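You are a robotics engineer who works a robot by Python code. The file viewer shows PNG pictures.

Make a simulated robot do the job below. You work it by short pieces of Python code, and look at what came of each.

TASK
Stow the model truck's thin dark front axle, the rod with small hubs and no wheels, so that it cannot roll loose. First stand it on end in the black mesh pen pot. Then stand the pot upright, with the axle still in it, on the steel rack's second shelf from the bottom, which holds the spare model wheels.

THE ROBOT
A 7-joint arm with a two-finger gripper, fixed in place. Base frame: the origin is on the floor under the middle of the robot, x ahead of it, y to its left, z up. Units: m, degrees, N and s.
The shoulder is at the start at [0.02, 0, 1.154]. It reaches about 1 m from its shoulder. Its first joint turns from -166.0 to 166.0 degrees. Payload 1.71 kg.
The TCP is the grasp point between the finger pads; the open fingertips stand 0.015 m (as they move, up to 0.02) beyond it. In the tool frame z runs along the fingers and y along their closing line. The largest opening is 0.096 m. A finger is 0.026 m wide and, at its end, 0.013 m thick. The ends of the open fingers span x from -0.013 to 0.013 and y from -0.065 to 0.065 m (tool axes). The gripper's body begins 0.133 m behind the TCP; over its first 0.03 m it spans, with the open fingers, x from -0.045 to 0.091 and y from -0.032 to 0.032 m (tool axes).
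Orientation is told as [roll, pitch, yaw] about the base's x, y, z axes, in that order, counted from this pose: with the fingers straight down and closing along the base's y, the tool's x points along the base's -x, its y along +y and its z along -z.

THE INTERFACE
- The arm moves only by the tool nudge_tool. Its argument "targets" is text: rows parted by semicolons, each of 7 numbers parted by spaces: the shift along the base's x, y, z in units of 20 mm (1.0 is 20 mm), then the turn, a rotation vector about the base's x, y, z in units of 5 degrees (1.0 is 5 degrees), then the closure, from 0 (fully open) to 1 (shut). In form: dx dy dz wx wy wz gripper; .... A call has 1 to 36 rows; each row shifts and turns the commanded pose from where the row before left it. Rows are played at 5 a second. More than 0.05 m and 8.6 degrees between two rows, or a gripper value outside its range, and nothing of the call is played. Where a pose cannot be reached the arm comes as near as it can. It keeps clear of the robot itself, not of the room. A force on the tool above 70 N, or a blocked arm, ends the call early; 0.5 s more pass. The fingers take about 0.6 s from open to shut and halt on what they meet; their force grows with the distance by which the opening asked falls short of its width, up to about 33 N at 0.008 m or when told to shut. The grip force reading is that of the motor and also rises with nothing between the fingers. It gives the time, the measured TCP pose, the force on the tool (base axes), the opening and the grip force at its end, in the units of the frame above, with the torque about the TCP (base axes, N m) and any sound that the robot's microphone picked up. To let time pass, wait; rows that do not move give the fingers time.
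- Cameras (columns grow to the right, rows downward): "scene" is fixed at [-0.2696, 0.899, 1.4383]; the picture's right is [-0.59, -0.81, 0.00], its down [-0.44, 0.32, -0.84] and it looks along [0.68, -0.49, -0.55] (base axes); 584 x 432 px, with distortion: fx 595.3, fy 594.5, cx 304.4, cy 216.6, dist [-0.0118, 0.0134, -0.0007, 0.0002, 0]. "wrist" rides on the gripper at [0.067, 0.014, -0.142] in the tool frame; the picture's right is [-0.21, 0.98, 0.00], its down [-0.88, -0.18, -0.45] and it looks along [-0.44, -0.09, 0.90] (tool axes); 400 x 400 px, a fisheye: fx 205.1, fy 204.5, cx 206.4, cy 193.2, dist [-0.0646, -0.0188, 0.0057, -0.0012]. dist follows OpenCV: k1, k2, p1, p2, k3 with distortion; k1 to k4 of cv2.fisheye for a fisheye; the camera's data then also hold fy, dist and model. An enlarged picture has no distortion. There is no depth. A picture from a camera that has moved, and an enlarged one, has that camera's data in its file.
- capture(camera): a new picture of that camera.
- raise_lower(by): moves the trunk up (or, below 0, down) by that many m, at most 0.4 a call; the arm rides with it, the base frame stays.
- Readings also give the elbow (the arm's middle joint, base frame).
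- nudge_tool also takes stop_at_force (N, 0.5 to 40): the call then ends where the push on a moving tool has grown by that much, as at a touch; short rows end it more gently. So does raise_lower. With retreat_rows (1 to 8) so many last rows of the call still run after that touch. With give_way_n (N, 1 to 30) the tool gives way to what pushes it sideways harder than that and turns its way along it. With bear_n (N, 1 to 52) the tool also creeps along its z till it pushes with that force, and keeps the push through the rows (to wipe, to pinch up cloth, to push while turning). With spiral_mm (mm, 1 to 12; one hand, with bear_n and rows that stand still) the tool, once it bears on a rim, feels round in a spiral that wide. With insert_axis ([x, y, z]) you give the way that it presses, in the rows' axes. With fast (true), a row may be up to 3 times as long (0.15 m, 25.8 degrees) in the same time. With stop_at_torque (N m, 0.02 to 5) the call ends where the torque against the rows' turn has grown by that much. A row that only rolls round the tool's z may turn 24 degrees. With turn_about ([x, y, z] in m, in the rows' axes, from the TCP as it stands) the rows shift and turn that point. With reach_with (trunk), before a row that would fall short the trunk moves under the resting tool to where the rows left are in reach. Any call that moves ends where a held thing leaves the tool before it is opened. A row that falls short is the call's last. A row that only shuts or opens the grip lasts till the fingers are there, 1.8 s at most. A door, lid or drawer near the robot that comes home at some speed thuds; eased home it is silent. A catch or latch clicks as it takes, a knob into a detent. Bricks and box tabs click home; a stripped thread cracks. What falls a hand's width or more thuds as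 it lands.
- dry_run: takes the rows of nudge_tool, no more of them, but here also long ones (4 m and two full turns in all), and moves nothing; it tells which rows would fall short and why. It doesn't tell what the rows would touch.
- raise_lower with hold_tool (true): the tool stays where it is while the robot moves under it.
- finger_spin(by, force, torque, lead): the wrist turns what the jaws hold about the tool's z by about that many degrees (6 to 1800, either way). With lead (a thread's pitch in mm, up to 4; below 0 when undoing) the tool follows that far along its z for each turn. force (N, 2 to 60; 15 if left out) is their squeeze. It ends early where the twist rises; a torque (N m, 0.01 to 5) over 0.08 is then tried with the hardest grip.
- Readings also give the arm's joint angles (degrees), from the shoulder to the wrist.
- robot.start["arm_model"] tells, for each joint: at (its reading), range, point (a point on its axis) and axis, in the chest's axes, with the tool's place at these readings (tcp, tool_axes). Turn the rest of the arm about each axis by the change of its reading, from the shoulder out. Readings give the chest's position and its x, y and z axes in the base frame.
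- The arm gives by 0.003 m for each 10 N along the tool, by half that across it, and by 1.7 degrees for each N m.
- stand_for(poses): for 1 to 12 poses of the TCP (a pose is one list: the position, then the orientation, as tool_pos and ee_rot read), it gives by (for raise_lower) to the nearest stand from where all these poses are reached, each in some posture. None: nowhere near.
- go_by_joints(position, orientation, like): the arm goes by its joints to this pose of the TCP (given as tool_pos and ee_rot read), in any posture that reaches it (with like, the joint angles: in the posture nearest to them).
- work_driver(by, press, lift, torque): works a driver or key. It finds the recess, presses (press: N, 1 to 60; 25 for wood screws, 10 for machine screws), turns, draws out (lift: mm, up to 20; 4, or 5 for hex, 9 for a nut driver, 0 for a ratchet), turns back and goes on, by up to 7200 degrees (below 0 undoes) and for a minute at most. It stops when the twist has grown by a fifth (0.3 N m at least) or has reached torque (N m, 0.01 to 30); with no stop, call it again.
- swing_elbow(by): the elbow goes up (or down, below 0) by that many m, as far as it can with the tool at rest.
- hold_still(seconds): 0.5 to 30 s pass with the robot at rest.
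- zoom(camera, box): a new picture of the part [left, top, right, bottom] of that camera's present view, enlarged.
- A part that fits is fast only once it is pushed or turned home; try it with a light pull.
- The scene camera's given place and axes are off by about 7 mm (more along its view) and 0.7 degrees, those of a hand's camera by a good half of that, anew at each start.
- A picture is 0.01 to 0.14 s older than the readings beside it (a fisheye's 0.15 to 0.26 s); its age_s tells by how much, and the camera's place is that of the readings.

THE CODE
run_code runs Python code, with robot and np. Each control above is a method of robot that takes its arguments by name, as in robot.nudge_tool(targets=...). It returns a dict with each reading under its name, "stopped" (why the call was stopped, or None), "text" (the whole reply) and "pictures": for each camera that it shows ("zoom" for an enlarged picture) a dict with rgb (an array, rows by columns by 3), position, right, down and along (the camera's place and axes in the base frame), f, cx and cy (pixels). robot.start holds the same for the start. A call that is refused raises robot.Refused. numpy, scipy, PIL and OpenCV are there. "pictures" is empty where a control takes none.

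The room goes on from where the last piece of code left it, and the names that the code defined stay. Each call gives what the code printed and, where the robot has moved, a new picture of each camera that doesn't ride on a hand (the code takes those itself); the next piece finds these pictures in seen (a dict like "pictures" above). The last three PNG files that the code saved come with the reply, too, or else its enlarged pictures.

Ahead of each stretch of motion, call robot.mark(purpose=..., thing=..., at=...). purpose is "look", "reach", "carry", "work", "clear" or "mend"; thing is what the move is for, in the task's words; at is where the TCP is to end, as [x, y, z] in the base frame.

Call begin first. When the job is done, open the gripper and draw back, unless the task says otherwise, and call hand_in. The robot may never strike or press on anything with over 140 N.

Request:
begin()

```text
The code runs in /workdir/runs/start0.
time: 0.0
tool_pos: [0.4317, 0.0871, 1.0849]
ee_rot: [0.0, 0.1, 0.1]
ft_force: [-0.1, -0.4, 0.5]
torque: [0.01, 0.01, -0.01]
width: 0.0959
gripper_force: 0.1
joint angles: [-11.1, 11.4, 1.6, 119.1, -0.7, 48.6, 13.1]
elbow: [0.1371, 0.0237, 1.5408]
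trunk travel left (down, up): [-0.233, 0.153]
chest position: [0.0194, -0.0007, 1.1527]
chest axes: [[0.9999, 0.0001, -0.0166], [-0.0001, 1.0, 0.0], [0.0166, 0.0, 0.9999]]
at 0 s; pictures: scene
```

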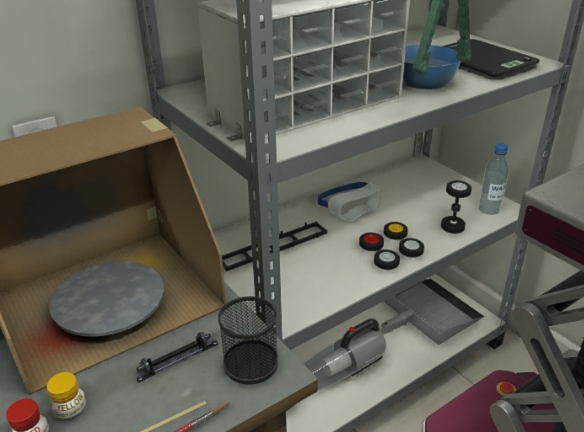

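```python
from PIL import Image
import cv2
print(robot.start.keys())
print(robot.start['arm_model'])
r=robot.capture(camera='wrist')
w0=r['pictures']['wrist']
print({k:v for k,v in w0.items() if k!='rgb'})
Image.fromarray(w0['rgb']).resize((800,800),Image.LANCZOS).save('w0.png')
r=robot.capture(camera='scene')
s0=r['pictures']['scene']
print({k:v for k,v in s0.items() if k!='rgb'})
Image.fromarray(s0['rgb']).resize((1168,864),Image.LANCZOS).save('s0.png')
r=robot.zoom(camera='scene',box=[120,280,300,415])
z0=r['pictures']['zoom']
print({k:v for k,v in z0.items() if k!='rgb'}, z0['rgb'].shape)
Image.fromarray(z0['rgb']).save('z0.png')
```

```text
dict_keys(['stopped', 'text', 'time', 'tool_pos', 'ee_rot', 'ft_force', 'torque', 'width', 'gripper_force', 'joint angles', 'elbow', 'trunk travel left (down, up)', 'chest position', 'chest axes', 'pictures', 'arm_model'])
{'at': [-11.11, 11.42, 1.64, 119.09, -0.67, 48.62, 13.15], 'range': [[-164.0, 164.0], [-84.0, 118.0], [-147.0, 147.0], [2.0, 147.0], [-164.0, 164.0], [-115.0, 115.0], [-172.0, 172.0]], 'point': [[0.0037, 0.0, -0.1689], [0.0009, 0.0, 0.0005], [0.0224, 0.0046, 0.1192], [0.1095, 0.0237, 0.3893], [0.2146, 0.0475, 0.3502], [0.387, 0.0867, 0.204], [0.3893, 0.0867, 0.134]], 'axis': [[0.0166, 0.0, -0.9999], [-0.1926, 0.9813, -0.0032], [0.178, 0.0381, 0.9833], [-0.2201, 0.9755, 0.002], [0.7515, 0.1709, -0.6372], [-0.2274, 0.9738, -0.007], [0.0321, 0.0003, -0.9995]], 'slides': [False, False, False, False, False, False, False], 'tcp': [0.3953, 0.0868, -0.0529], 'tool_axes': [[-0.9995, -0.0001, -0.0321], [-0.0001, 1.0, 0.0003], [0.0321, 0.0003, -0.9995]]}
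{'position': array([0.3644, 0.1   , 1.2297]), 'right': array([2.078e-01, 9.782e-01, 2.000e-04]), 'down': array([ 0.877 , -0.1863,  0.443 ]), 'along': array([ 0.4334, -0.0918, -0.8965]), 'f': 205.1, 'cx': 206.4, 'cy': 193.2, 'fy': 204.5, 'dist': array([-0.0646, -0.0188,  0.0057, -0.0012]), 'model': 'fisheye', 'age_s': 0.253}
{'position': array([-0.2696,  0.899 ,  1.4383]), 'right': array([-0.5867, -0.8098,  0.    ]), 'down': array([-0.4444,  0.3219, -0.836 ]), 'along': array([ 0.677 , -0.4905, -0.5487]), 'f': 595.3, 'cx': 304.4, 'cy': 216.6, 'fy': 594.5, 'dist': array([-0.0118,  0.0134, -0.0007,  0.0002,  0.    ]), 'model': 'radial', 'age_s': 0.04}
{'position': array([-0.2696,  0.899 ,  1.4383]), 'right': array([-0.5867, -0.8098,  0.    ]), 'down': array([-0.4444,  0.3219, -0.836 ]), 'along': array([ 0.677 , -0.4905, -0.5487]), 'f': 1913.3, 'cx': 596.1, 'cy': -204.2, 'age_s': 0.04} (436, 584, 3)
at 0 s; pictures: w0.png, s0.png, z0.png
```

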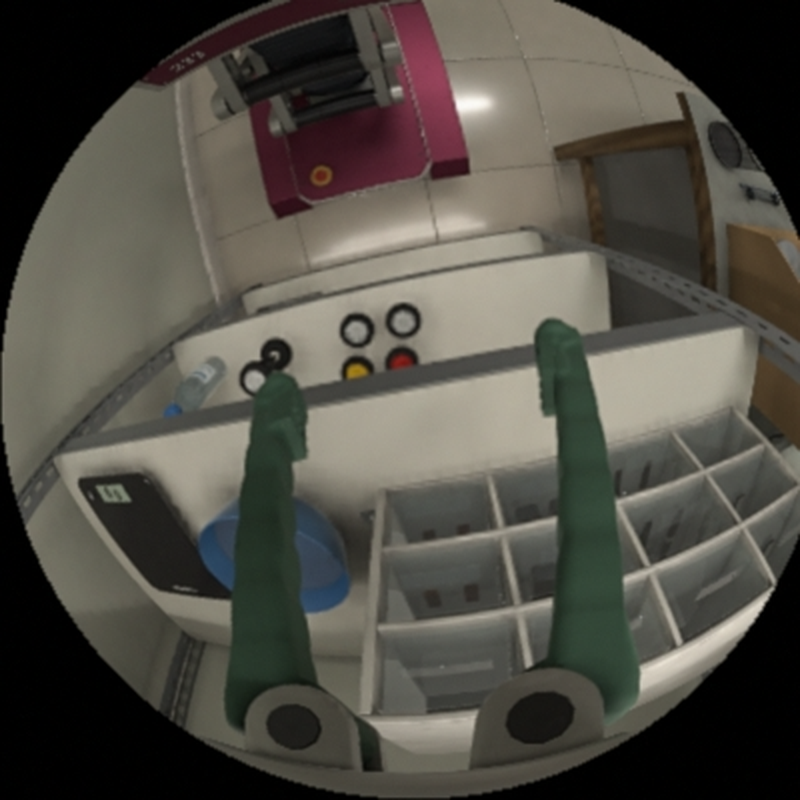

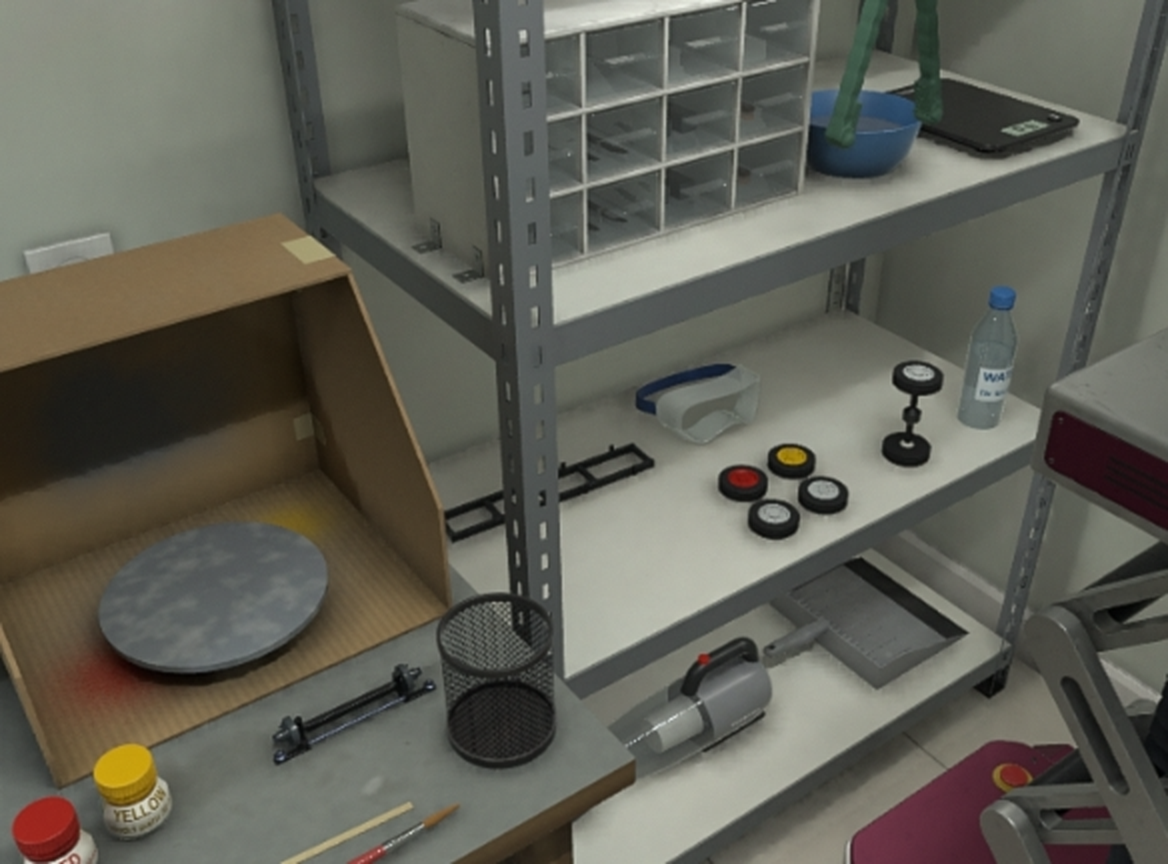

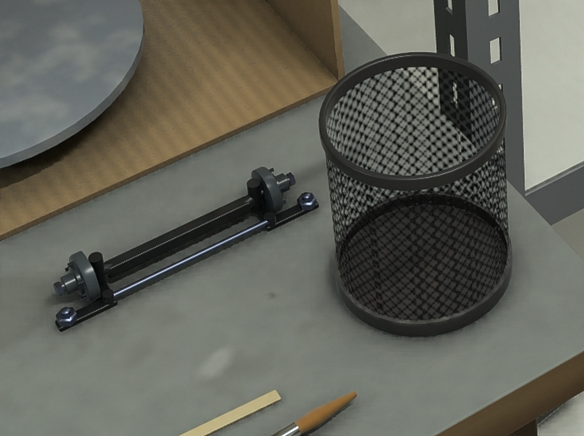

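```python
def zoom(cam,box,name,scale=2):
    r=robot.zoom(camera=cam,box=box)
    z=r['pictures']['zoom']
    im=Image.fromarray(z['rgb'])
    im=im.resize((im.width*scale,im.height*scale),Image.LANCZOS); im.save(name)
    return z
z1=zoom('scene',[128,320,226,392],'z1.png')
z2=zoom('wrist',[320,30,400,130],'z2.png')
z3=zoom('scene',[180,290,316,390],'z3.png')
for z in (z1,z2,z3): print({k:v for k,v in z.items() if k!='rgb'}, z['rgb'].shape)
```

```text
{'position': array([-0.2696,  0.899 ,  1.4383]), 'right': array([-0.5867, -0.8098,  0.    ]), 'down': array([-0.4444,  0.3219, -0.836 ]), 'along': array([ 0.677 , -0.4905, -0.5487]), 'f': 3534.2, 'cx': 1049.6, 'cy': -612.0, 'age_s': 0.04} (436, 584, 3)
{'position': array([0.3644, 0.1   , 1.2297]), 'right': array([2.078e-01, 9.782e-01, 2.000e-04]), 'down': array([ 0.877 , -0.1863,  0.443 ]), 'along': array([ 0.4334, -0.0918, -0.8965]), 'f': 225.9, 'cx': -84.7, 'cy': 484.3, 'age_s': 0.253} (400, 400, 3)
{'position': array([-0.2696,  0.899 ,  1.4383]), 'right': array([-0.5867, -0.8098,  0.    ]), 'down': array([-0.4444,  0.3219, -0.836 ]), 'along': array([ 0.677 , -0.4905, -0.5487]), 'f': 2552.6, 'cx': 534.3, 'cy': -312.7, 'age_s': 0.04} (436, 584, 3)
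at 0 s; pictures: z1.png, z2.png, z3.png
```

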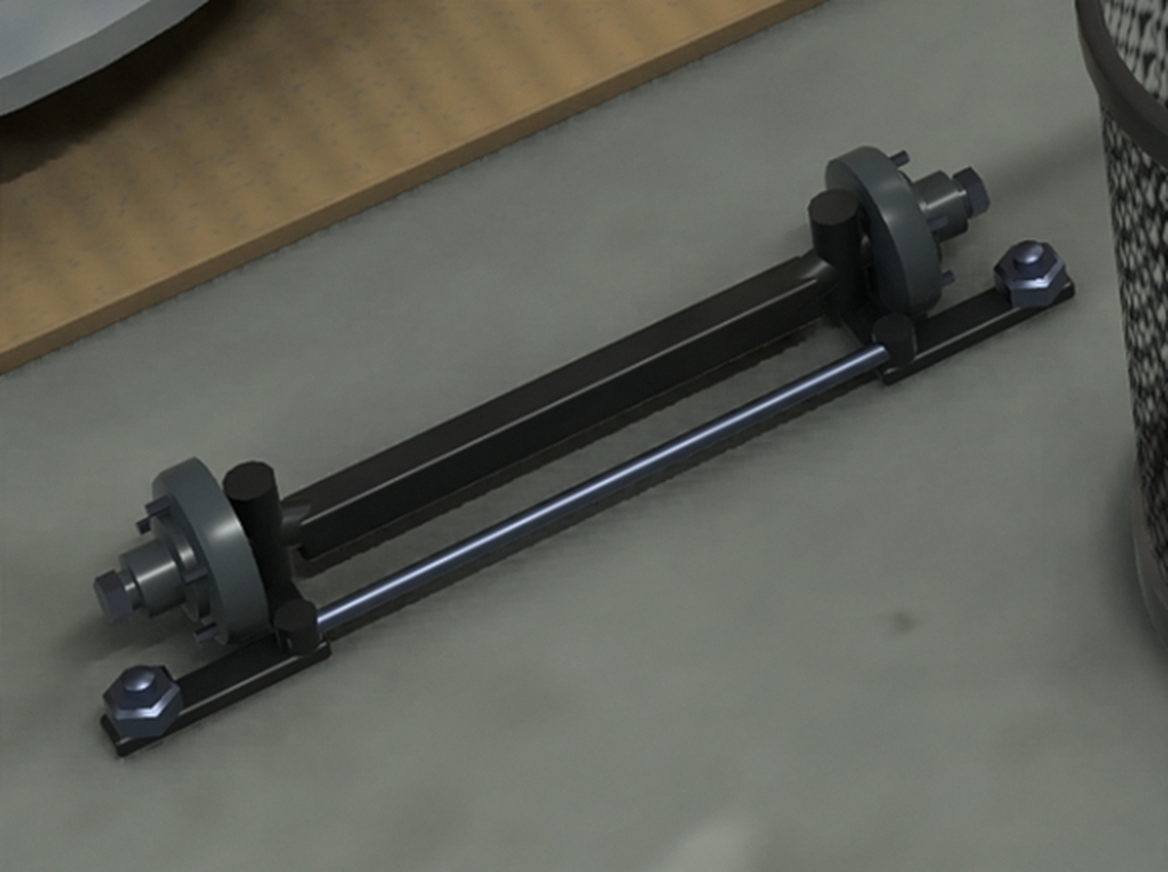

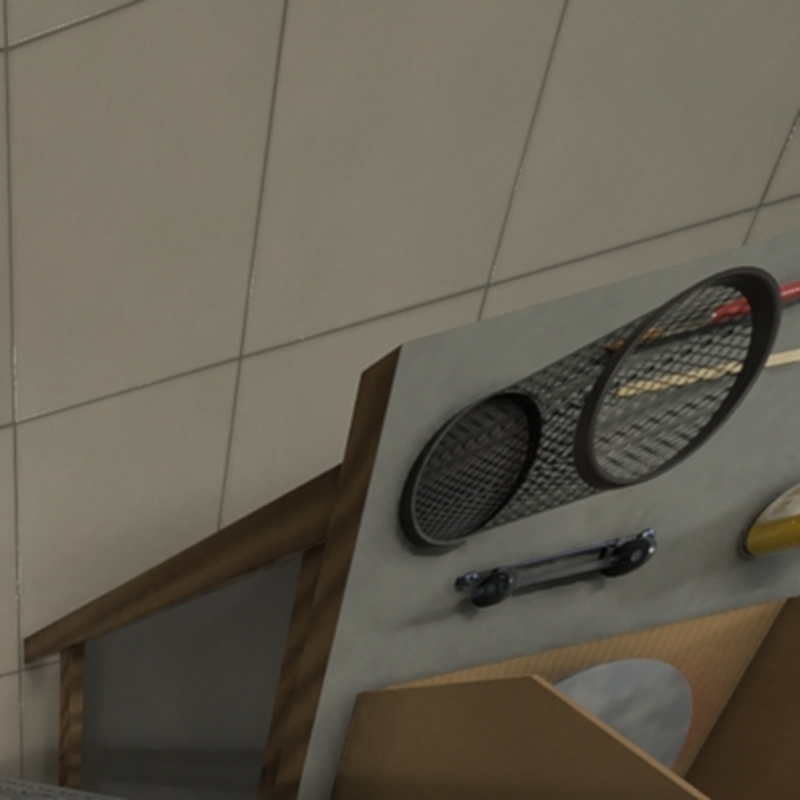

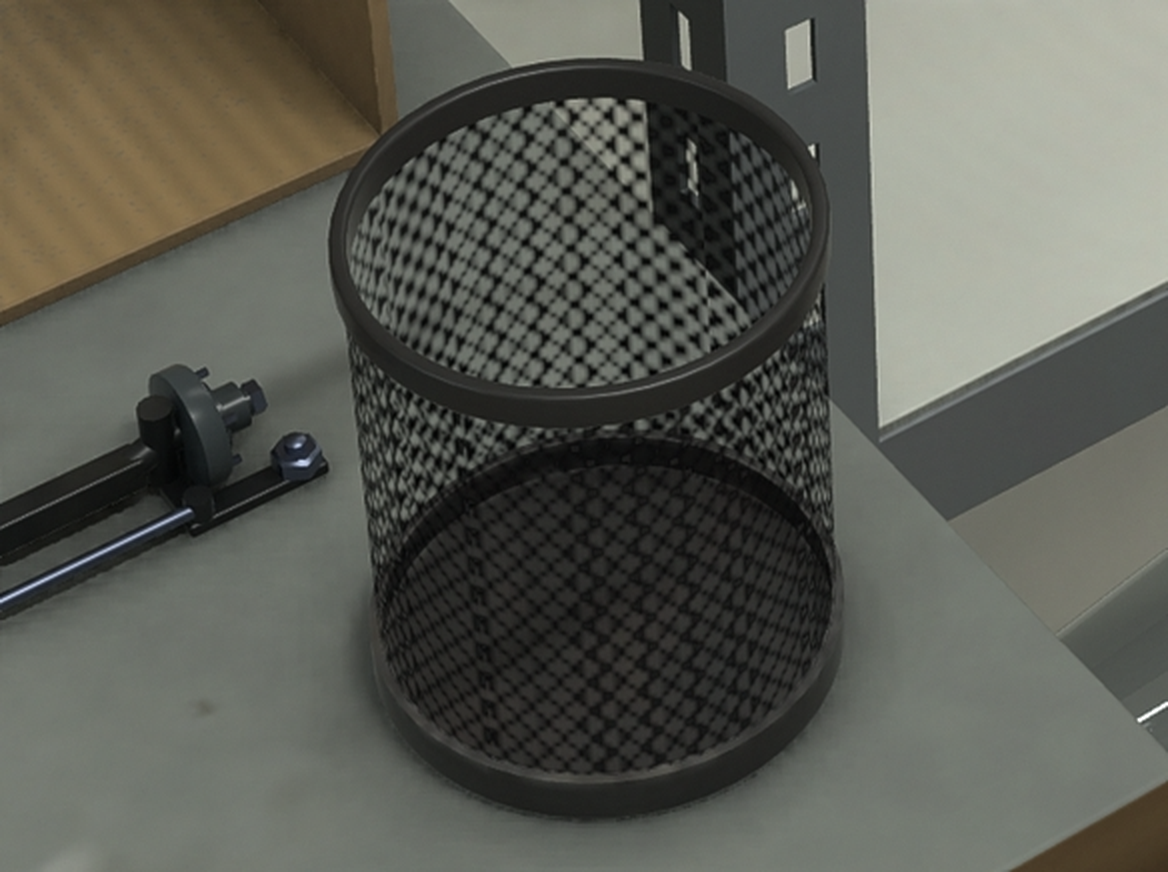

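```python
np.set_printoptions(precision=4,suppress=True)
def ray(c,u,v,s=1):
    u=(u+0.5)/s-0.5; v=(v+0.5)/s-0.5
    fy=c.get('fy',c['f'])
    K=np.array([[c['f'],0,c['cx']],[0,fy,c['cy']],[0,0,1.]])
    p=np.array([[[u,v]]],float)
    if c.get('model')=='fisheye':
        x,y=(u-c['cx'])/c['f'],(v-c['cy'])/fy
        td=np.hypot(x,y); k=c['dist']; t=td
        for _ in range(30):
            f_=t*(1+k[0]*t**2+k[1]*t**4+k[2]*t**6+k[3]*t**8)-td
            d_=1+3*k[0]*t**2+5*k[1]*t**4+7*k[2]*t**6+9*k[3]*t**8
            t-=f_/d_
        d=np.sin(t)*(x/td*c['right']+y/td*c['down'])+np.cos(t)*c['along']
    else:
        if c.get('model')=='radial':
            x,y=cv2.undistortPoints(p,K,np.array(c['dist']))[0,0]
        else: x,y=(u-c['cx'])/c['f'],(v-c['cy'])/fy
        d=x*c['right']+y*c['down']+c['along']
    return np.array(c['position']),d/np.linalg.norm(d)
def proj(c,P,s=1):
    q=np.array(P)-c['position']; X,Y,Z=q@c['right'],q@c['down'],q@c['along']
    fy=c.get('fy',c['f'])
    if c.get('model')=='fisheye':
        r=np.hypot(X,Y); t=np.arctan2(r,Z); k=c['dist']
        td=t*(1+k[0]*t**2+k[1]*t**4+k[2]*t**6+k[3]*t**8); x,y=td*X/r,td*Y/r
    else:
        x,y=X/Z,Y/Z
        if c.get('model')=='radial':
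            k1,k2,p1,p2,k3=c['dist']; r2=x*x+y*y; g=1+k1*r2+k2*r2**2+k3*r2**3
            x,y=x*g+2*p1*x*y+p2*(r2+2*x*x), y*g+p1*(r2+2*y*y)+2*p2*x*y
    u,v=c['f']*x+c['cx'],fy*y+c['cy']
    return np.stack([(u+.5)*s-.5,(v+.5)*s-.5],-1)
def tri(*rays):
    A=np.zeros((3,3));b=np.zeros(3)
    for o,d in rays:
        M=np.eye(3)-np.outer(d,d);A+=M;b+=M@o
    P=np.linalg.solve(A,b)
    return P,[round(float(np.linalg.norm(np.cross(P-o,d))),4) for o,d in rays]
def onz(r,z):
    o,d=r; return o+d*(z-o[2])/d[2]
print('desk corner',tri(ray(s0,634,760,2),ray(z2,402,345,2)))
print('nut R',tri(ray(z1,1028,258,2),ray(z2,466,579,2)))
print('nut L',tri(ray(z1,140,683,2),ray(z2,648,535,2)))
print('pot top',tri(ray(z3,580,228,2),ray(z2,683,377,2)))
print('pot bottom',tri(ray(z3,607,620,2),ray(z2,470,470,2)))
print('box corner',tri(ray(z3,385,145,2),ray(z2,358,693,2)))
for n,a,b in [('red',(743,478),(401,362)),('yel',(792,456),(357,372)),('w1',(773,514),(404,320)),('w2',(824,490),(357,329)),('rear top',(917,372),(256,379)),('cap',(1002,292),(172,412)),
  ('shelf3 right corner',(1126,130),(58,456)),('shelf3 left',(553,325),(752,326)),('shelf2 left',(566,680),(603,254)),('estop',(1013,775),(321,175))]:
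    print(n,tri(ray(s0,*a,2),ray(w0,*b,2)))
z4=zoom('wrist',[60,100,330,230],'z4.png',3)
z5=zoom('scene',[210,150,530,360],'z5.png',2)
```

```text
desk corner (array([0.2035, 0.5349, 0.7609]), [0.0009, 0.0009])
nut R (array([0.353 , 0.6211, 0.7683]), [0.0001, 0.0001])
nut L (array([0.3523, 0.7445, 0.7701]), [0.0006, 0.0006])
pot top (array([0.2833, 0.598 , 0.8612]), [0.0003, 0.0003])
pot bottom (array([0.2838, 0.5978, 0.7688]), [0.0003, 0.0003])
box corner (array([0.4202, 0.5652, 0.7627]), [0.0002, 0.0002])
red (array([0.6443, 0.02  , 0.5441]), [0.0028, 0.0028])
yel (array([ 0.6446, -0.0645,  0.5454]), [0.0012, 0.0012])
w1 (array([0.5657, 0.0417, 0.5444]), [0.0011, 0.0011])
w2 (array([ 0.563 , -0.0427,  0.5471]), [0.0009, 0.0009])
rear top (array([ 0.5733, -0.2051,  0.6605]), [0.0016, 0.0016])
cap (array([ 0.5655, -0.3426,  0.7387]), [0.0011, 0.0011])
shelf3 right corner (array([ 0.4989, -0.4248,  0.9564]), [0.0025, 0.0025])
shelf3 left (array([0.495 , 0.4081, 0.9585]), [0.0043, 0.0043])
shelf2 left (array([0.4928, 0.4148, 0.5456]), [0.0117, 0.0117])
estop (array([ 0.2451, -0.0922,  0.2763]), [0.0005, 0.0005])
at 0 s; pictures: z4.png, z5.png
```

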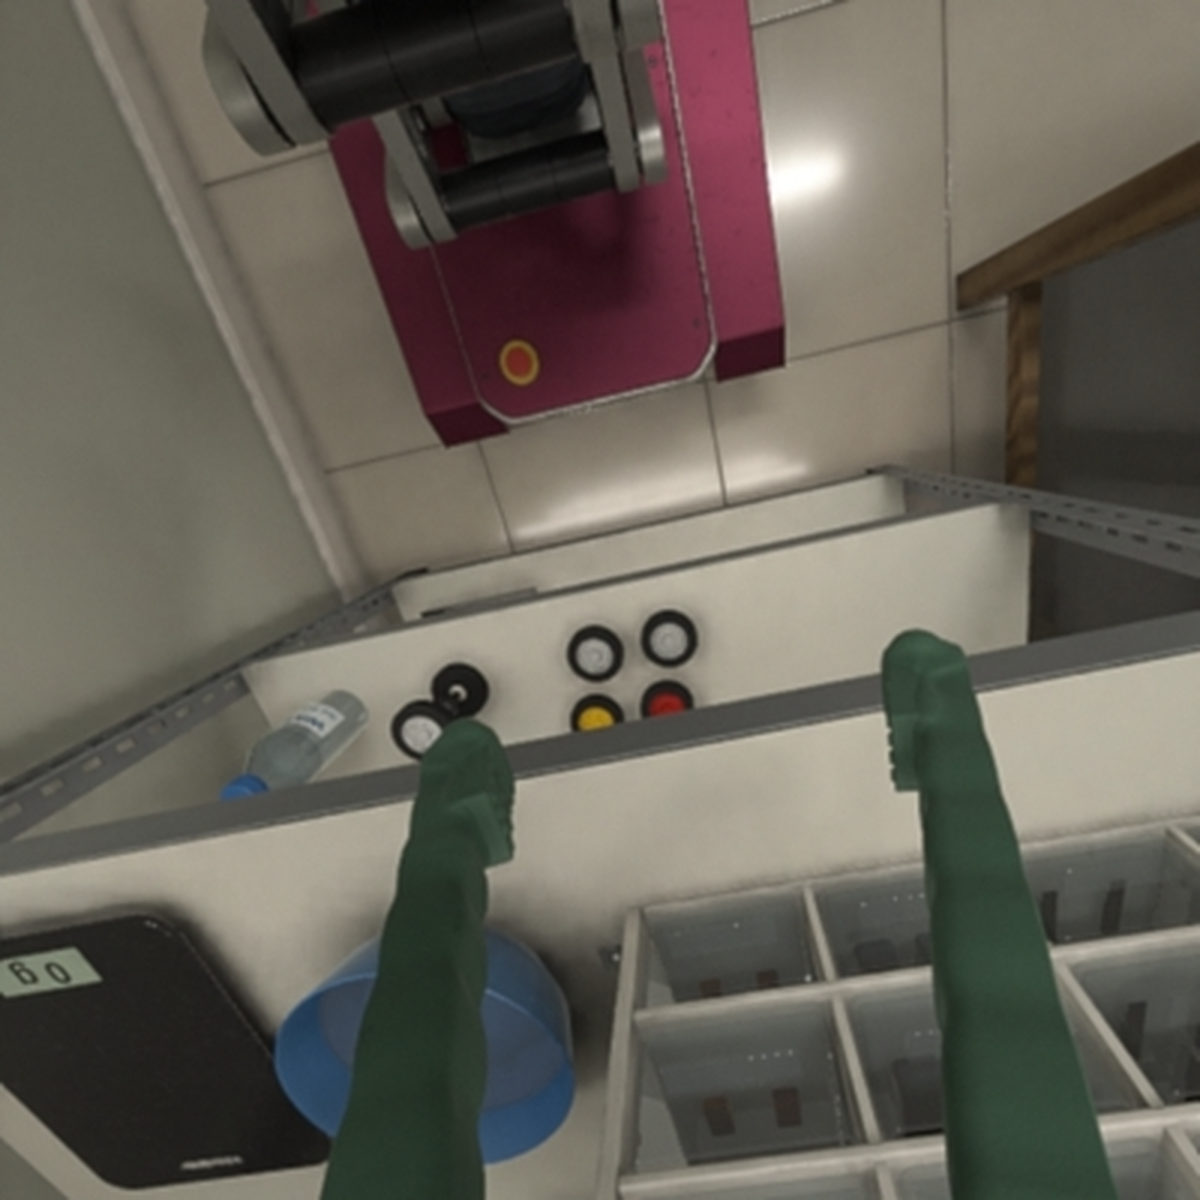

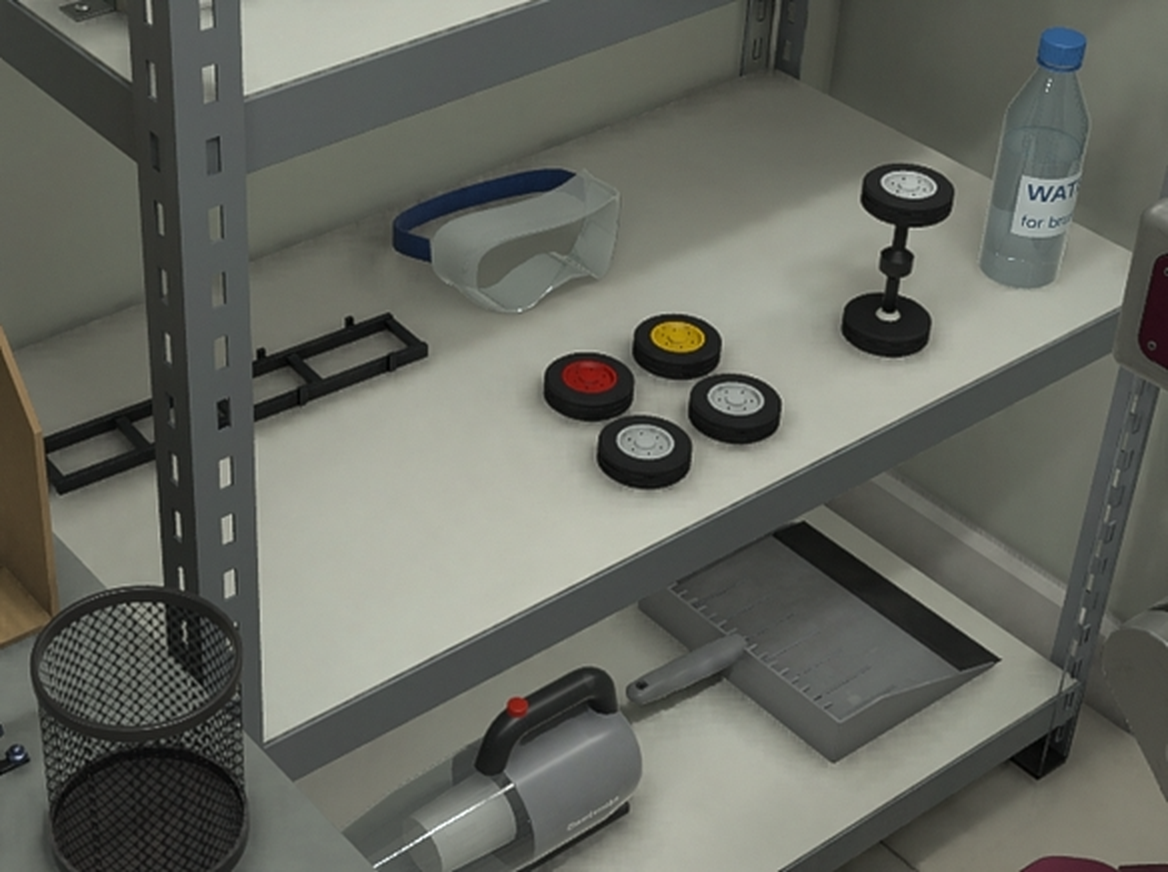

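```python
zd=0.761
for n,(u,v),z in [('plateL corner bottom',(122,757),zd),('plateL inner corner bottom',(330,655),zd),('plateR inner corner bot',(888,384),zd),('plateR outer corner bot',(1075,292),zd),
   ('endL',(108,598),zd+.012),('endR',(978,188),zd+.012),('kingL top',(249,480),zd+.022),('kingR top',(833,207),zd+.022),
   ('hubL top',(180,465),zd+.022),('hubL bottom',(250,640),zd+.003),('rodL',(320,618),zd+.006),('rodR',(885,353),zd+.006),
   ('beam top near L',(302,520),zd+.015),('beam top far L',(284,497),zd+.015),('beam bot near L',(306,560),zd+.008),('ballL top',(296,612),zd+.009),('ballR top',(893,327),zd+.009)]:
    print(n,onz(ray(z1,u,v,2),z))
# pot rim
pts=[(330,240),(830,205),(590,58),(570,396),(400,122),(760,112),(400,350),(760,330)]
P=np.array([onz(ray(z3,*p,2),0.861) for p in pts])
def circ(P):
    A=np.c_[2*P[:,0],2*P[:,1],np.ones(len(P))];b=(P[:,:2]**2).sum(1);c=np.linalg.lstsq(A,b,rcond=None)[0]
    r=np.sqrt(c[2]+c[0]**2+c[1]**2);return c[:2],r,np.hypot(*(P[:,:2]-c[:2]).T)-r
print(circ(P))
pts=[(376,685),(450,777),(600,820),(720,795),(800,730),(843,630)]
print(circ(np.array([onz(ray(z3,*p,2),zd) for p in pts])))
def onplane(r,ax,val):
    o,d=r; return o+d*(val-o[ax])/d[ax]
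print('box top front',onplane(ray(s0,350,270,2),1,0.565),'box top back',onplane(ray(s0,280,213,2),1,0.565),'box side kink',onplane(ray(s0,442,512,2),1,0.565))
print('box left front',onz(ray(s0,58,786,2),zd),'yellow jar',onz(ray(s0,138,818,2),zd))
z6=zoom('scene',[395,0,495,80],'z6.png')
z7=zoom('wrist',[110,140,310,260],'z7.png',2)
```

```text
plateL corner bottom [0.3503 0.7487 0.761 ]
plateL inner corner bottom [0.3505 0.7213 0.761 ]
plateR inner corner bot [0.3506 0.6437 0.761 ]
plateR outer corner bot [0.3508 0.6161 0.761 ]
endL [0.3641 0.7428 0.773 ]
endR [0.3638 0.6222 0.773 ]
kingL top [0.3624 0.7235 0.783 ]
kingR top [0.3623 0.6432 0.783 ]
hubL top [0.3697 0.7294 0.783 ]
hubL bottom [0.3558 0.7292 0.764 ]
rodL [0.3513 0.7214 0.767 ]
rodR [0.3502 0.6437 0.767 ]
beam top near L [0.3591 0.719  0.776 ]
beam top far L [0.364  0.7193 0.776 ]
beam bot near L [0.3593 0.7195 0.769 ]
ballL top [0.3512 0.7242 0.77  ]
ballR top [0.3509 0.6419 0.77  ]
(array([0.2846, 0.597 ]), np.float64(0.04027565358284873), array([ 0.0004,  0.001 ,  0.0003,  0.    , -0.    , -0.0012, -0.0005,
       -0.0001]))
(array([0.2864, 0.5958]), np.float64(0.040933179788003746), array([ 0.0004, -0.0007,  0.0001,  0.0006, -0.0005,  0.    ]))
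box top front [0.5376 0.565  1.0342] box top back [0.6748 0.565  1.0353] box side kink [0.4165 0.565  0.8709]
box left front [0.4247 0.8832 0.761 ] yellow jar [0.3631 0.8456 0.761 ]
at 0 s; pictures: z6.png, z7.png
```

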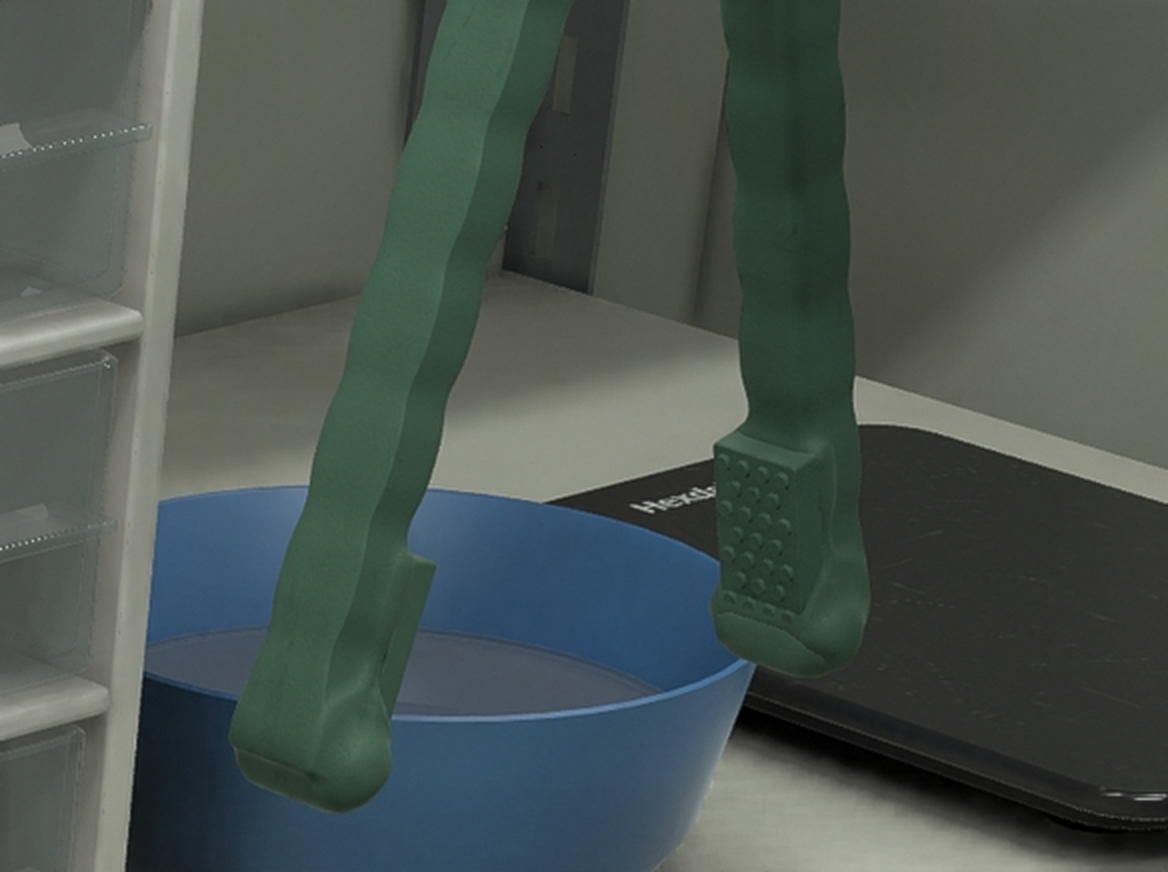

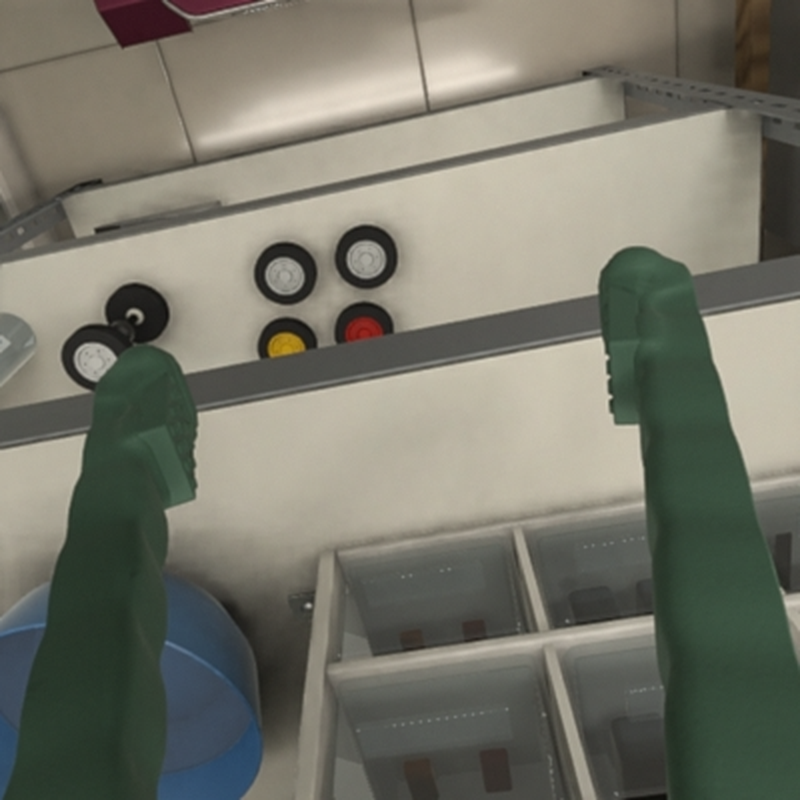

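```python
from scipy.spatial.transform import Rotation as Rot, RotationSpline
from scipy.interpolate import PchipInterpolator, CubicSpline
R0=np.diag([-1.,1,-1])
def Rof(e): return Rot.from_euler('xyz',e,degrees=True).as_matrix()@R0
def eof(R): return Rot.from_matrix(R@R0.T).as_euler('xyz',degrees=True)
def Rlean(az,lean,cam_top=False):
    a,l=np.radians([az,lean]); h=np.array([np.cos(a),np.sin(a),0]); up=np.array([0,0,1.])
    z=np.sin(l)*h-np.cos(l)*up; x=np.cos(l)*h+np.sin(l)*up
    if not cam_top: x=-x
    return np.c_[x,np.cross(z,x),z]
last=robot.start
cur=dict(p=np.array(last['tool_pos']),R=Rof(last['ee_rot']),g=0.0)
def G(w): return float(np.clip(1-w/0.096,0,1))
def plan(wps,v=0.04,w=7.0,n=None,start=None):
    st=start or cur
    Ps=np.array([st['p']]+[np.array(q[0],float) for q in wps]); Rs=Rot.from_matrix(np.array([st['R']]+[q[1] for q in wps])); gs=np.array([st['g']]+[q[2] for q in wps])
    d=np.maximum(np.linalg.norm(np.diff(Ps,axis=0),axis=1)/v,np.degrees((Rs[1:]*Rs[:-1].inv()).magnitude())/w); d=np.maximum(d,0.2)
    t=np.r_[0,np.cumsum(d)]; T=t[-1]
    fp=PchipInterpolator(t,Ps); fr=RotationSpline(t,Rs); fg=PchipInterpolator(t,gs)
    N=n or int(np.ceil(T+2.5))
    k=np.arange(N)+.5; ramp=min(3,N/2)
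    sp=np.minimum(1,np.minimum(k,N-k)/ramp); s=np.r_[0,np.cumsum(sp)]; s=s/s[-1]*T
    P=fp(s); R=fr(s); g=np.clip(fg(s),0,1)
    dP=np.diff(P,axis=0); dR=np.degrees((R[1:]*R[:-1].inv()).as_rotvec())
    rows=np.c_[dP/0.02,dR/5,g[1:]]
    return rows,P,R
def txt(rows): return '; '.join(' '.join(f'{x:.4f}' for x in r) for r in rows)
def show(r):
    print({k:r[k] for k in ('stopped','time','tool_pos','ee_rot','ft_force','torque','width','gripper_force','joint angles','elbow','chest position') if k in r})
    for l in r['text'].split('\n'):
        if 'sound' in l or 'heard' in l or 'short' in l: print('  >>',l)
def run(rows,**kw):
    global last
    r=robot.nudge_tool(targets=txt(rows),**kw); last=r
    cur['p']=np.array(r['tool_pos']);cur['R']=Rof(r['ee_rot']);cur['g']=float(rows[-1][6]); show(r); return r
def check(rows):
    print(len(rows),'rows; max step',np.linalg.norm(rows[:,:3],axis=1).max()*.02,np.linalg.norm(rows[:,3:6],axis=1).max()*5)
    print(robot.dry_run(targets=txt(rows))['text'])
Rg=Rlean(90,20,True)
print(eof(Rg))
Rmid=Rof([8,0,-50])
rows,P,R=plan([([0.365,0.40,1.03],Rot.from_rotvec(0.55*Rot.from_matrix(Rg@cur['R'].T).as_rotvec()).as_matrix()@cur['R'],0.3),([0.36,0.62,0.925],Rg,G(0.038)),([0.36,0.662,0.85],Rg,G(0.038))])
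check(rows); print(P)
Rp=Rlean(45,55); Rsft=Rlean(10,55)
print(robot.stand_for(poses=[[0.36,0.662,0.78,*eof(Rg)],[0.29,0.605,0.86,*eof(Rlean(45,50))],[0.284,0.597,0.84,*eof(Rp)],[0.58,0.25,0.605,*eof(Rsft)],[0.42,0.27,0.68,*eof(Rsft)],[0.36,0.42,0.88,*eof(Rlean(35,55))]])['text'])
print('pad corner',tri(ray(z6,800,470,2),ray(z7,196,497,2)))
z8=zoom('scene',[440,30,484,66],'z8.png')
z9=zoom('wrist',[250,150,316,216],'z9.png',2)
z10=zoom('wrist',[108,175,174,241],'z10.png',2)
```

```text
[  0.  20. -90.]
19 rows; max step 0.04364853738311105 8.76735276304017
every row is in reach
[[0.4317 0.0871 1.0849]
 [0.4296 0.0939 1.0847]
 [0.4233 0.1143 1.0839]
 [0.4132 0.148  1.0813]
 [0.4019 0.1881 1.0765]
 [0.3916 0.2278 1.0702]
 [0.3826 0.2672 1.0625]
 [0.3751 0.3063 1.0538]
 [0.3695 0.345  1.0443]
 [0.3659 0.3833 1.0344]
 [0.3642 0.4219 1.0239]
 [0.3629 0.4624 1.011 ]
 [0.3618 0.5032 0.9957]
 [0.3609 0.5426 0.9778]
 [0.3603 0.5786 0.9575]
 [0.36   0.6095 0.9347]
 [0.36   0.634  0.9074]
 [0.36   0.6507 0.8768]
 [0.36   0.6594 0.8567]
 [0.36   0.662  0.85  ]]
by: 0.0
pad corner (array([0.4327, 0.0419, 1.1137]), [0.0081, 0.0081])
at 0 s; pictures: scene, z8.png, z9.png, z10.png
```

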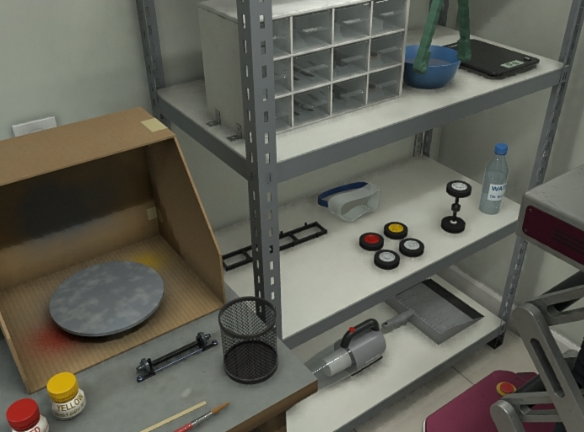

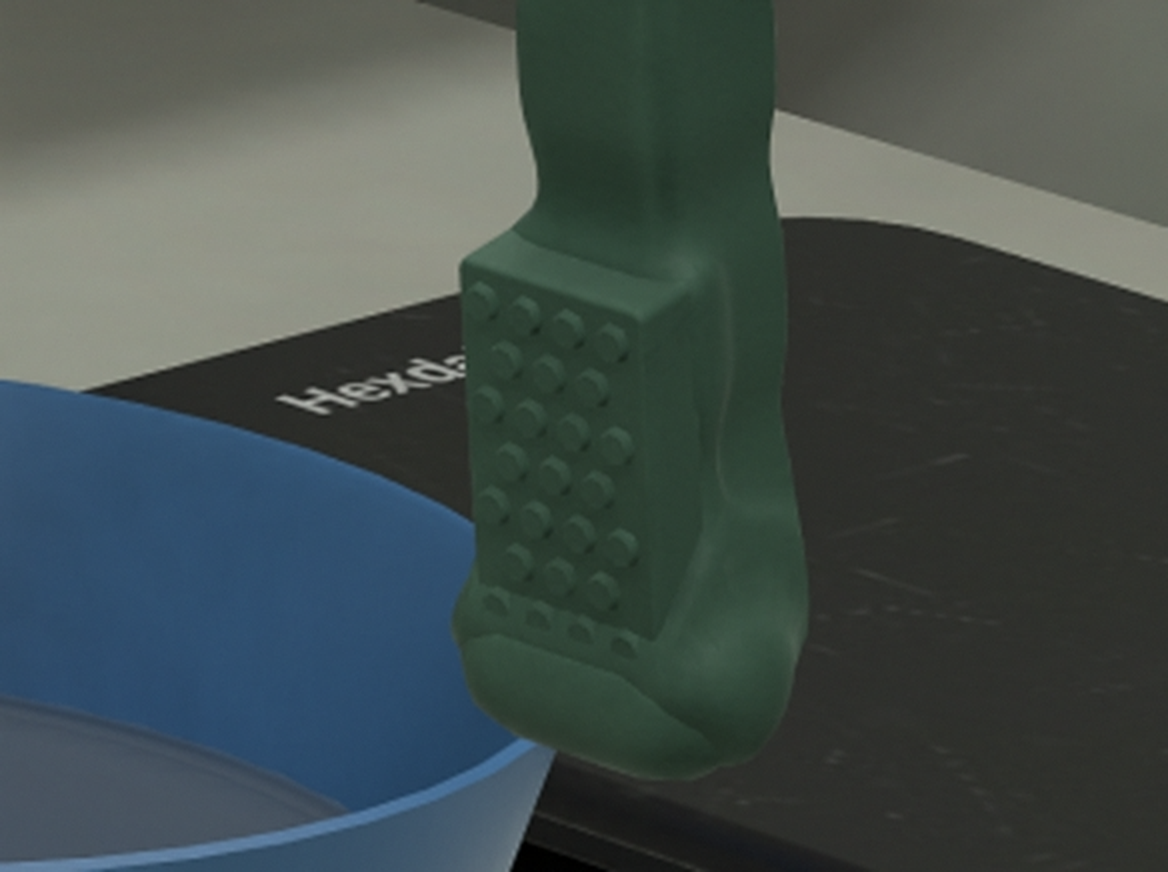

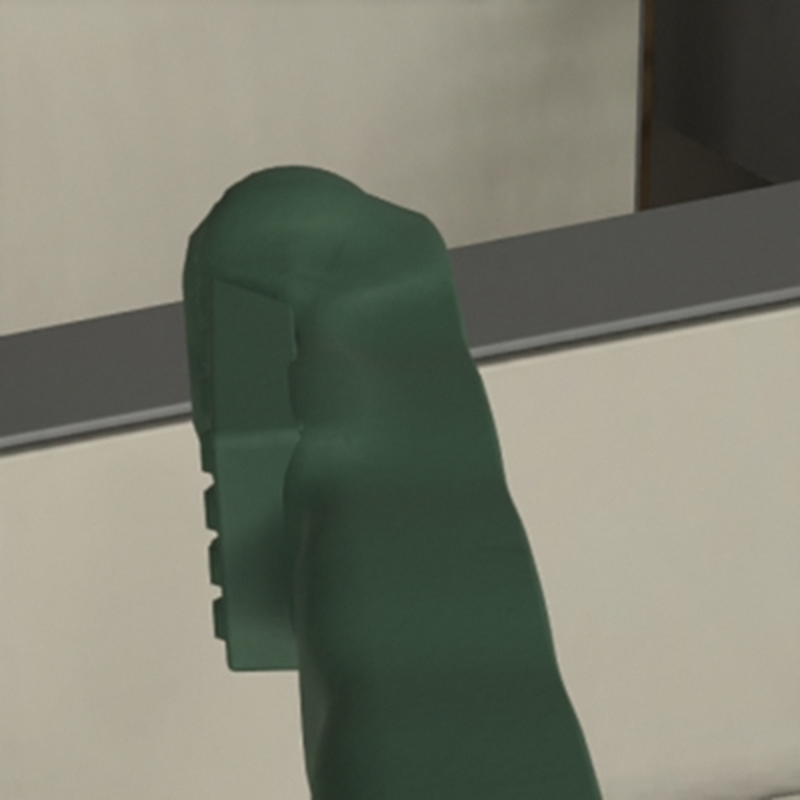

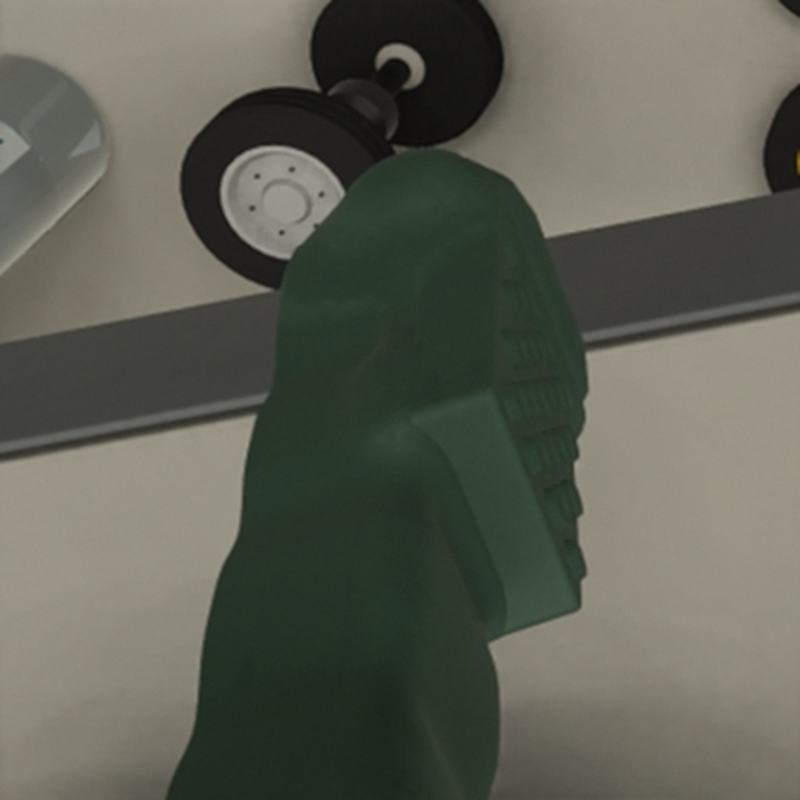

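```python
p_s=cur['p'].copy(); R_s=cur['R'].copy()
for a,b in [((640,320),(492,390)),((462,262),(580,607))]:
    Pp,e=tri(ray(z8,*a,2),ray(z10,*b,2)); print(R_s.T@(Pp-p_s),e)
def slerp(Ra,Rb,f): return Rot.from_rotvec(f*Rot.from_matrix(Rb@Ra.T).as_rotvec()).as_matrix()@Ra
Rg=Rlean(90,22,True)
rows,P,R=plan([([0.362,0.40,1.03],slerp(cur['R'],Rg,0.52),0.3),([0.36,0.615,0.93],slerp(cur['R'],Rg,0.92),G(0.038)),([0.36,0.660,0.85],Rg,G(0.038))],v=0.038,w=6.5)
check(rows)
robot.mark(purpose='reach',thing='front axle',at=[0.36,0.662,0.782])
r=run(rows)
w1=robot.capture(camera='wrist')['pictures']['wrist']
Image.fromarray(w1['rgb']).resize((800,800),Image.LANCZOS).save('w1.png')
print(r['text'])
```

```text
[ 0.0092 -0.0424 -0.0288] [0.0008, 0.0008]
[-0.0081 -0.0423 -0.0291] [0.0009, 0.0009]
20 rows; max step 0.04112092755581828 6.7360764415171515
every row is in reach
{'stopped': None, 'time': 4.5, 'tool_pos': [0.3575, 0.6599, 0.8522], 'ee_rot': [-0.1, 21.9, -90.1], 'ft_force': [0.7, -0.6, 0.6], 'torque': [-0.03, 0.0, 0.01], 'width': 0.0367, 'gripper_force': 0.0, 'joint angles': [-63.3, 63.2, -5.4, 70.4, 29.5, 29.8, 127.9], 'elbow': [0.1922, 0.3333, 1.2993], 'chest position': [0.0194, -0.0005, 1.1527]}
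time: 4.5
tool_pos: [0.3575, 0.6599, 0.8522]
ee_rot: [-0.1, 21.9, -90.1]
ft_force: [0.7, -0.6, 0.6]
torque: [-0.03, 0.0, 0.01]
width: 0.0367
gripper_force: 0.0
joint angles: [-63.3, 63.2, -5.4, 70.4, 29.5, 29.8, 127.9]
elbow: [0.1922, 0.3333, 1.2993]
joints allow a turn about the tool's z of: [60.0, -360.0]
trunk travel left (down, up): [-0.233, 0.153]
chest position: [0.0194, -0.0005, 1.1527]
chest axes: [[0.9999, 0.0001, -0.0166], [-0.0001, 1.0, -0.0002], [0.0166, 0.0002, 0.9999]]
at 4 s; pictures: scene, w1.png
```

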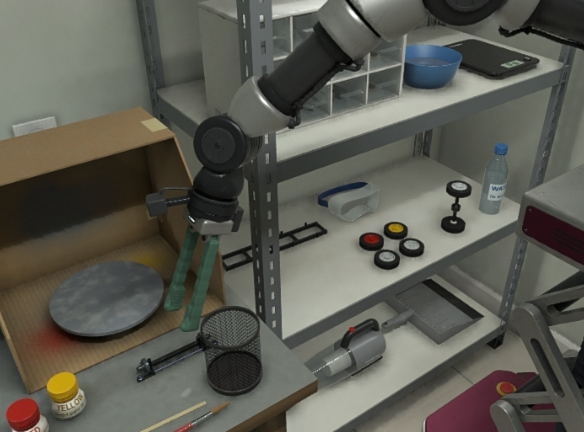

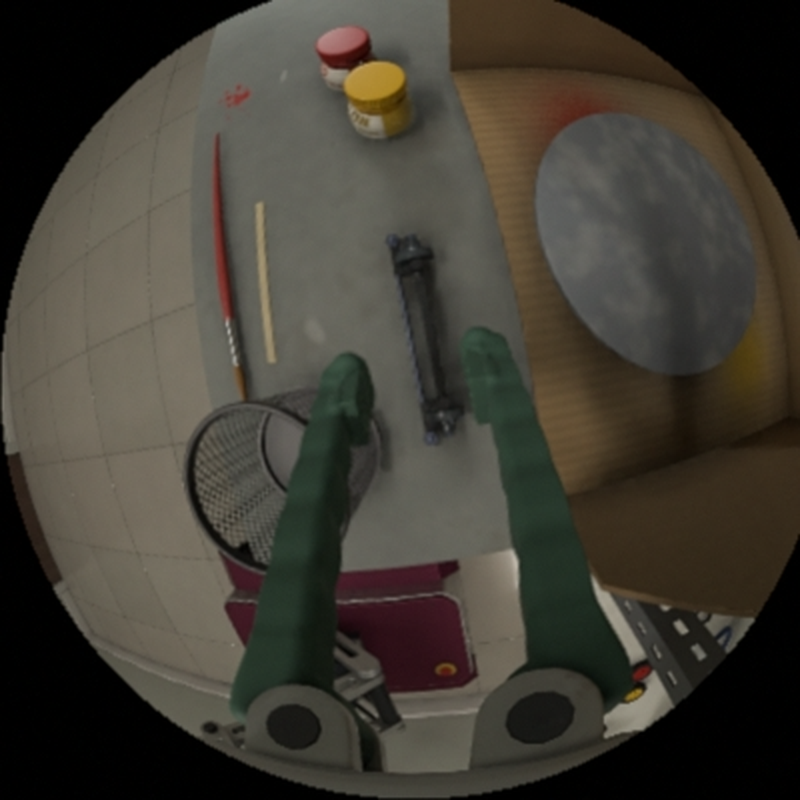

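```python
za=zoom('scene',[128,285,288,405],'za.png')
zb=zoom('wrist',[150,105,270,225],'zb.png',3)
zc=zoom('wrist',[85,180,200,295],'zc.png',2)
for z in (za,zb,zc): print({k:v for k,v in z.items() if k!='rgb'})
r=robot.capture(camera='wrist'); print(r['text'])
```

```text
{'position': array([-0.2696,  0.899 ,  1.4383]), 'right': array([-0.5867, -0.8098,  0.    ]), 'down': array([-0.4444,  0.3219, -0.836 ]), 'along': array([ 0.677 , -0.4905, -0.5487]), 'f': 2153.0, 'cx': 641.3, 'cy': -247.7, 'age_s': 0.053}
{'position': array([0.3709, 0.6675, 1.0105]), 'right': array([ 0.9777, -0.1946, -0.078 ]), 'down': array([-0.1879, -0.9783,  0.0873]), 'along': array([-0.0932, -0.0707, -0.9931]), 'f': 605.4, 'cx': 186.8, 'cy': 298.4, 'age_s': 0.232}
{'position': array([0.3709, 0.6675, 1.0105]), 'right': array([ 0.9777, -0.1946, -0.078 ]), 'down': array([-0.1879, -0.9783,  0.0873]), 'along': array([-0.0932, -0.0707, -0.9931]), 'f': 513.7, 'cx': 416.0, 'cy': 44.4, 'age_s': 0.232}
taken
at 4 s; pictures: za.png, zb.png, zc.png
```

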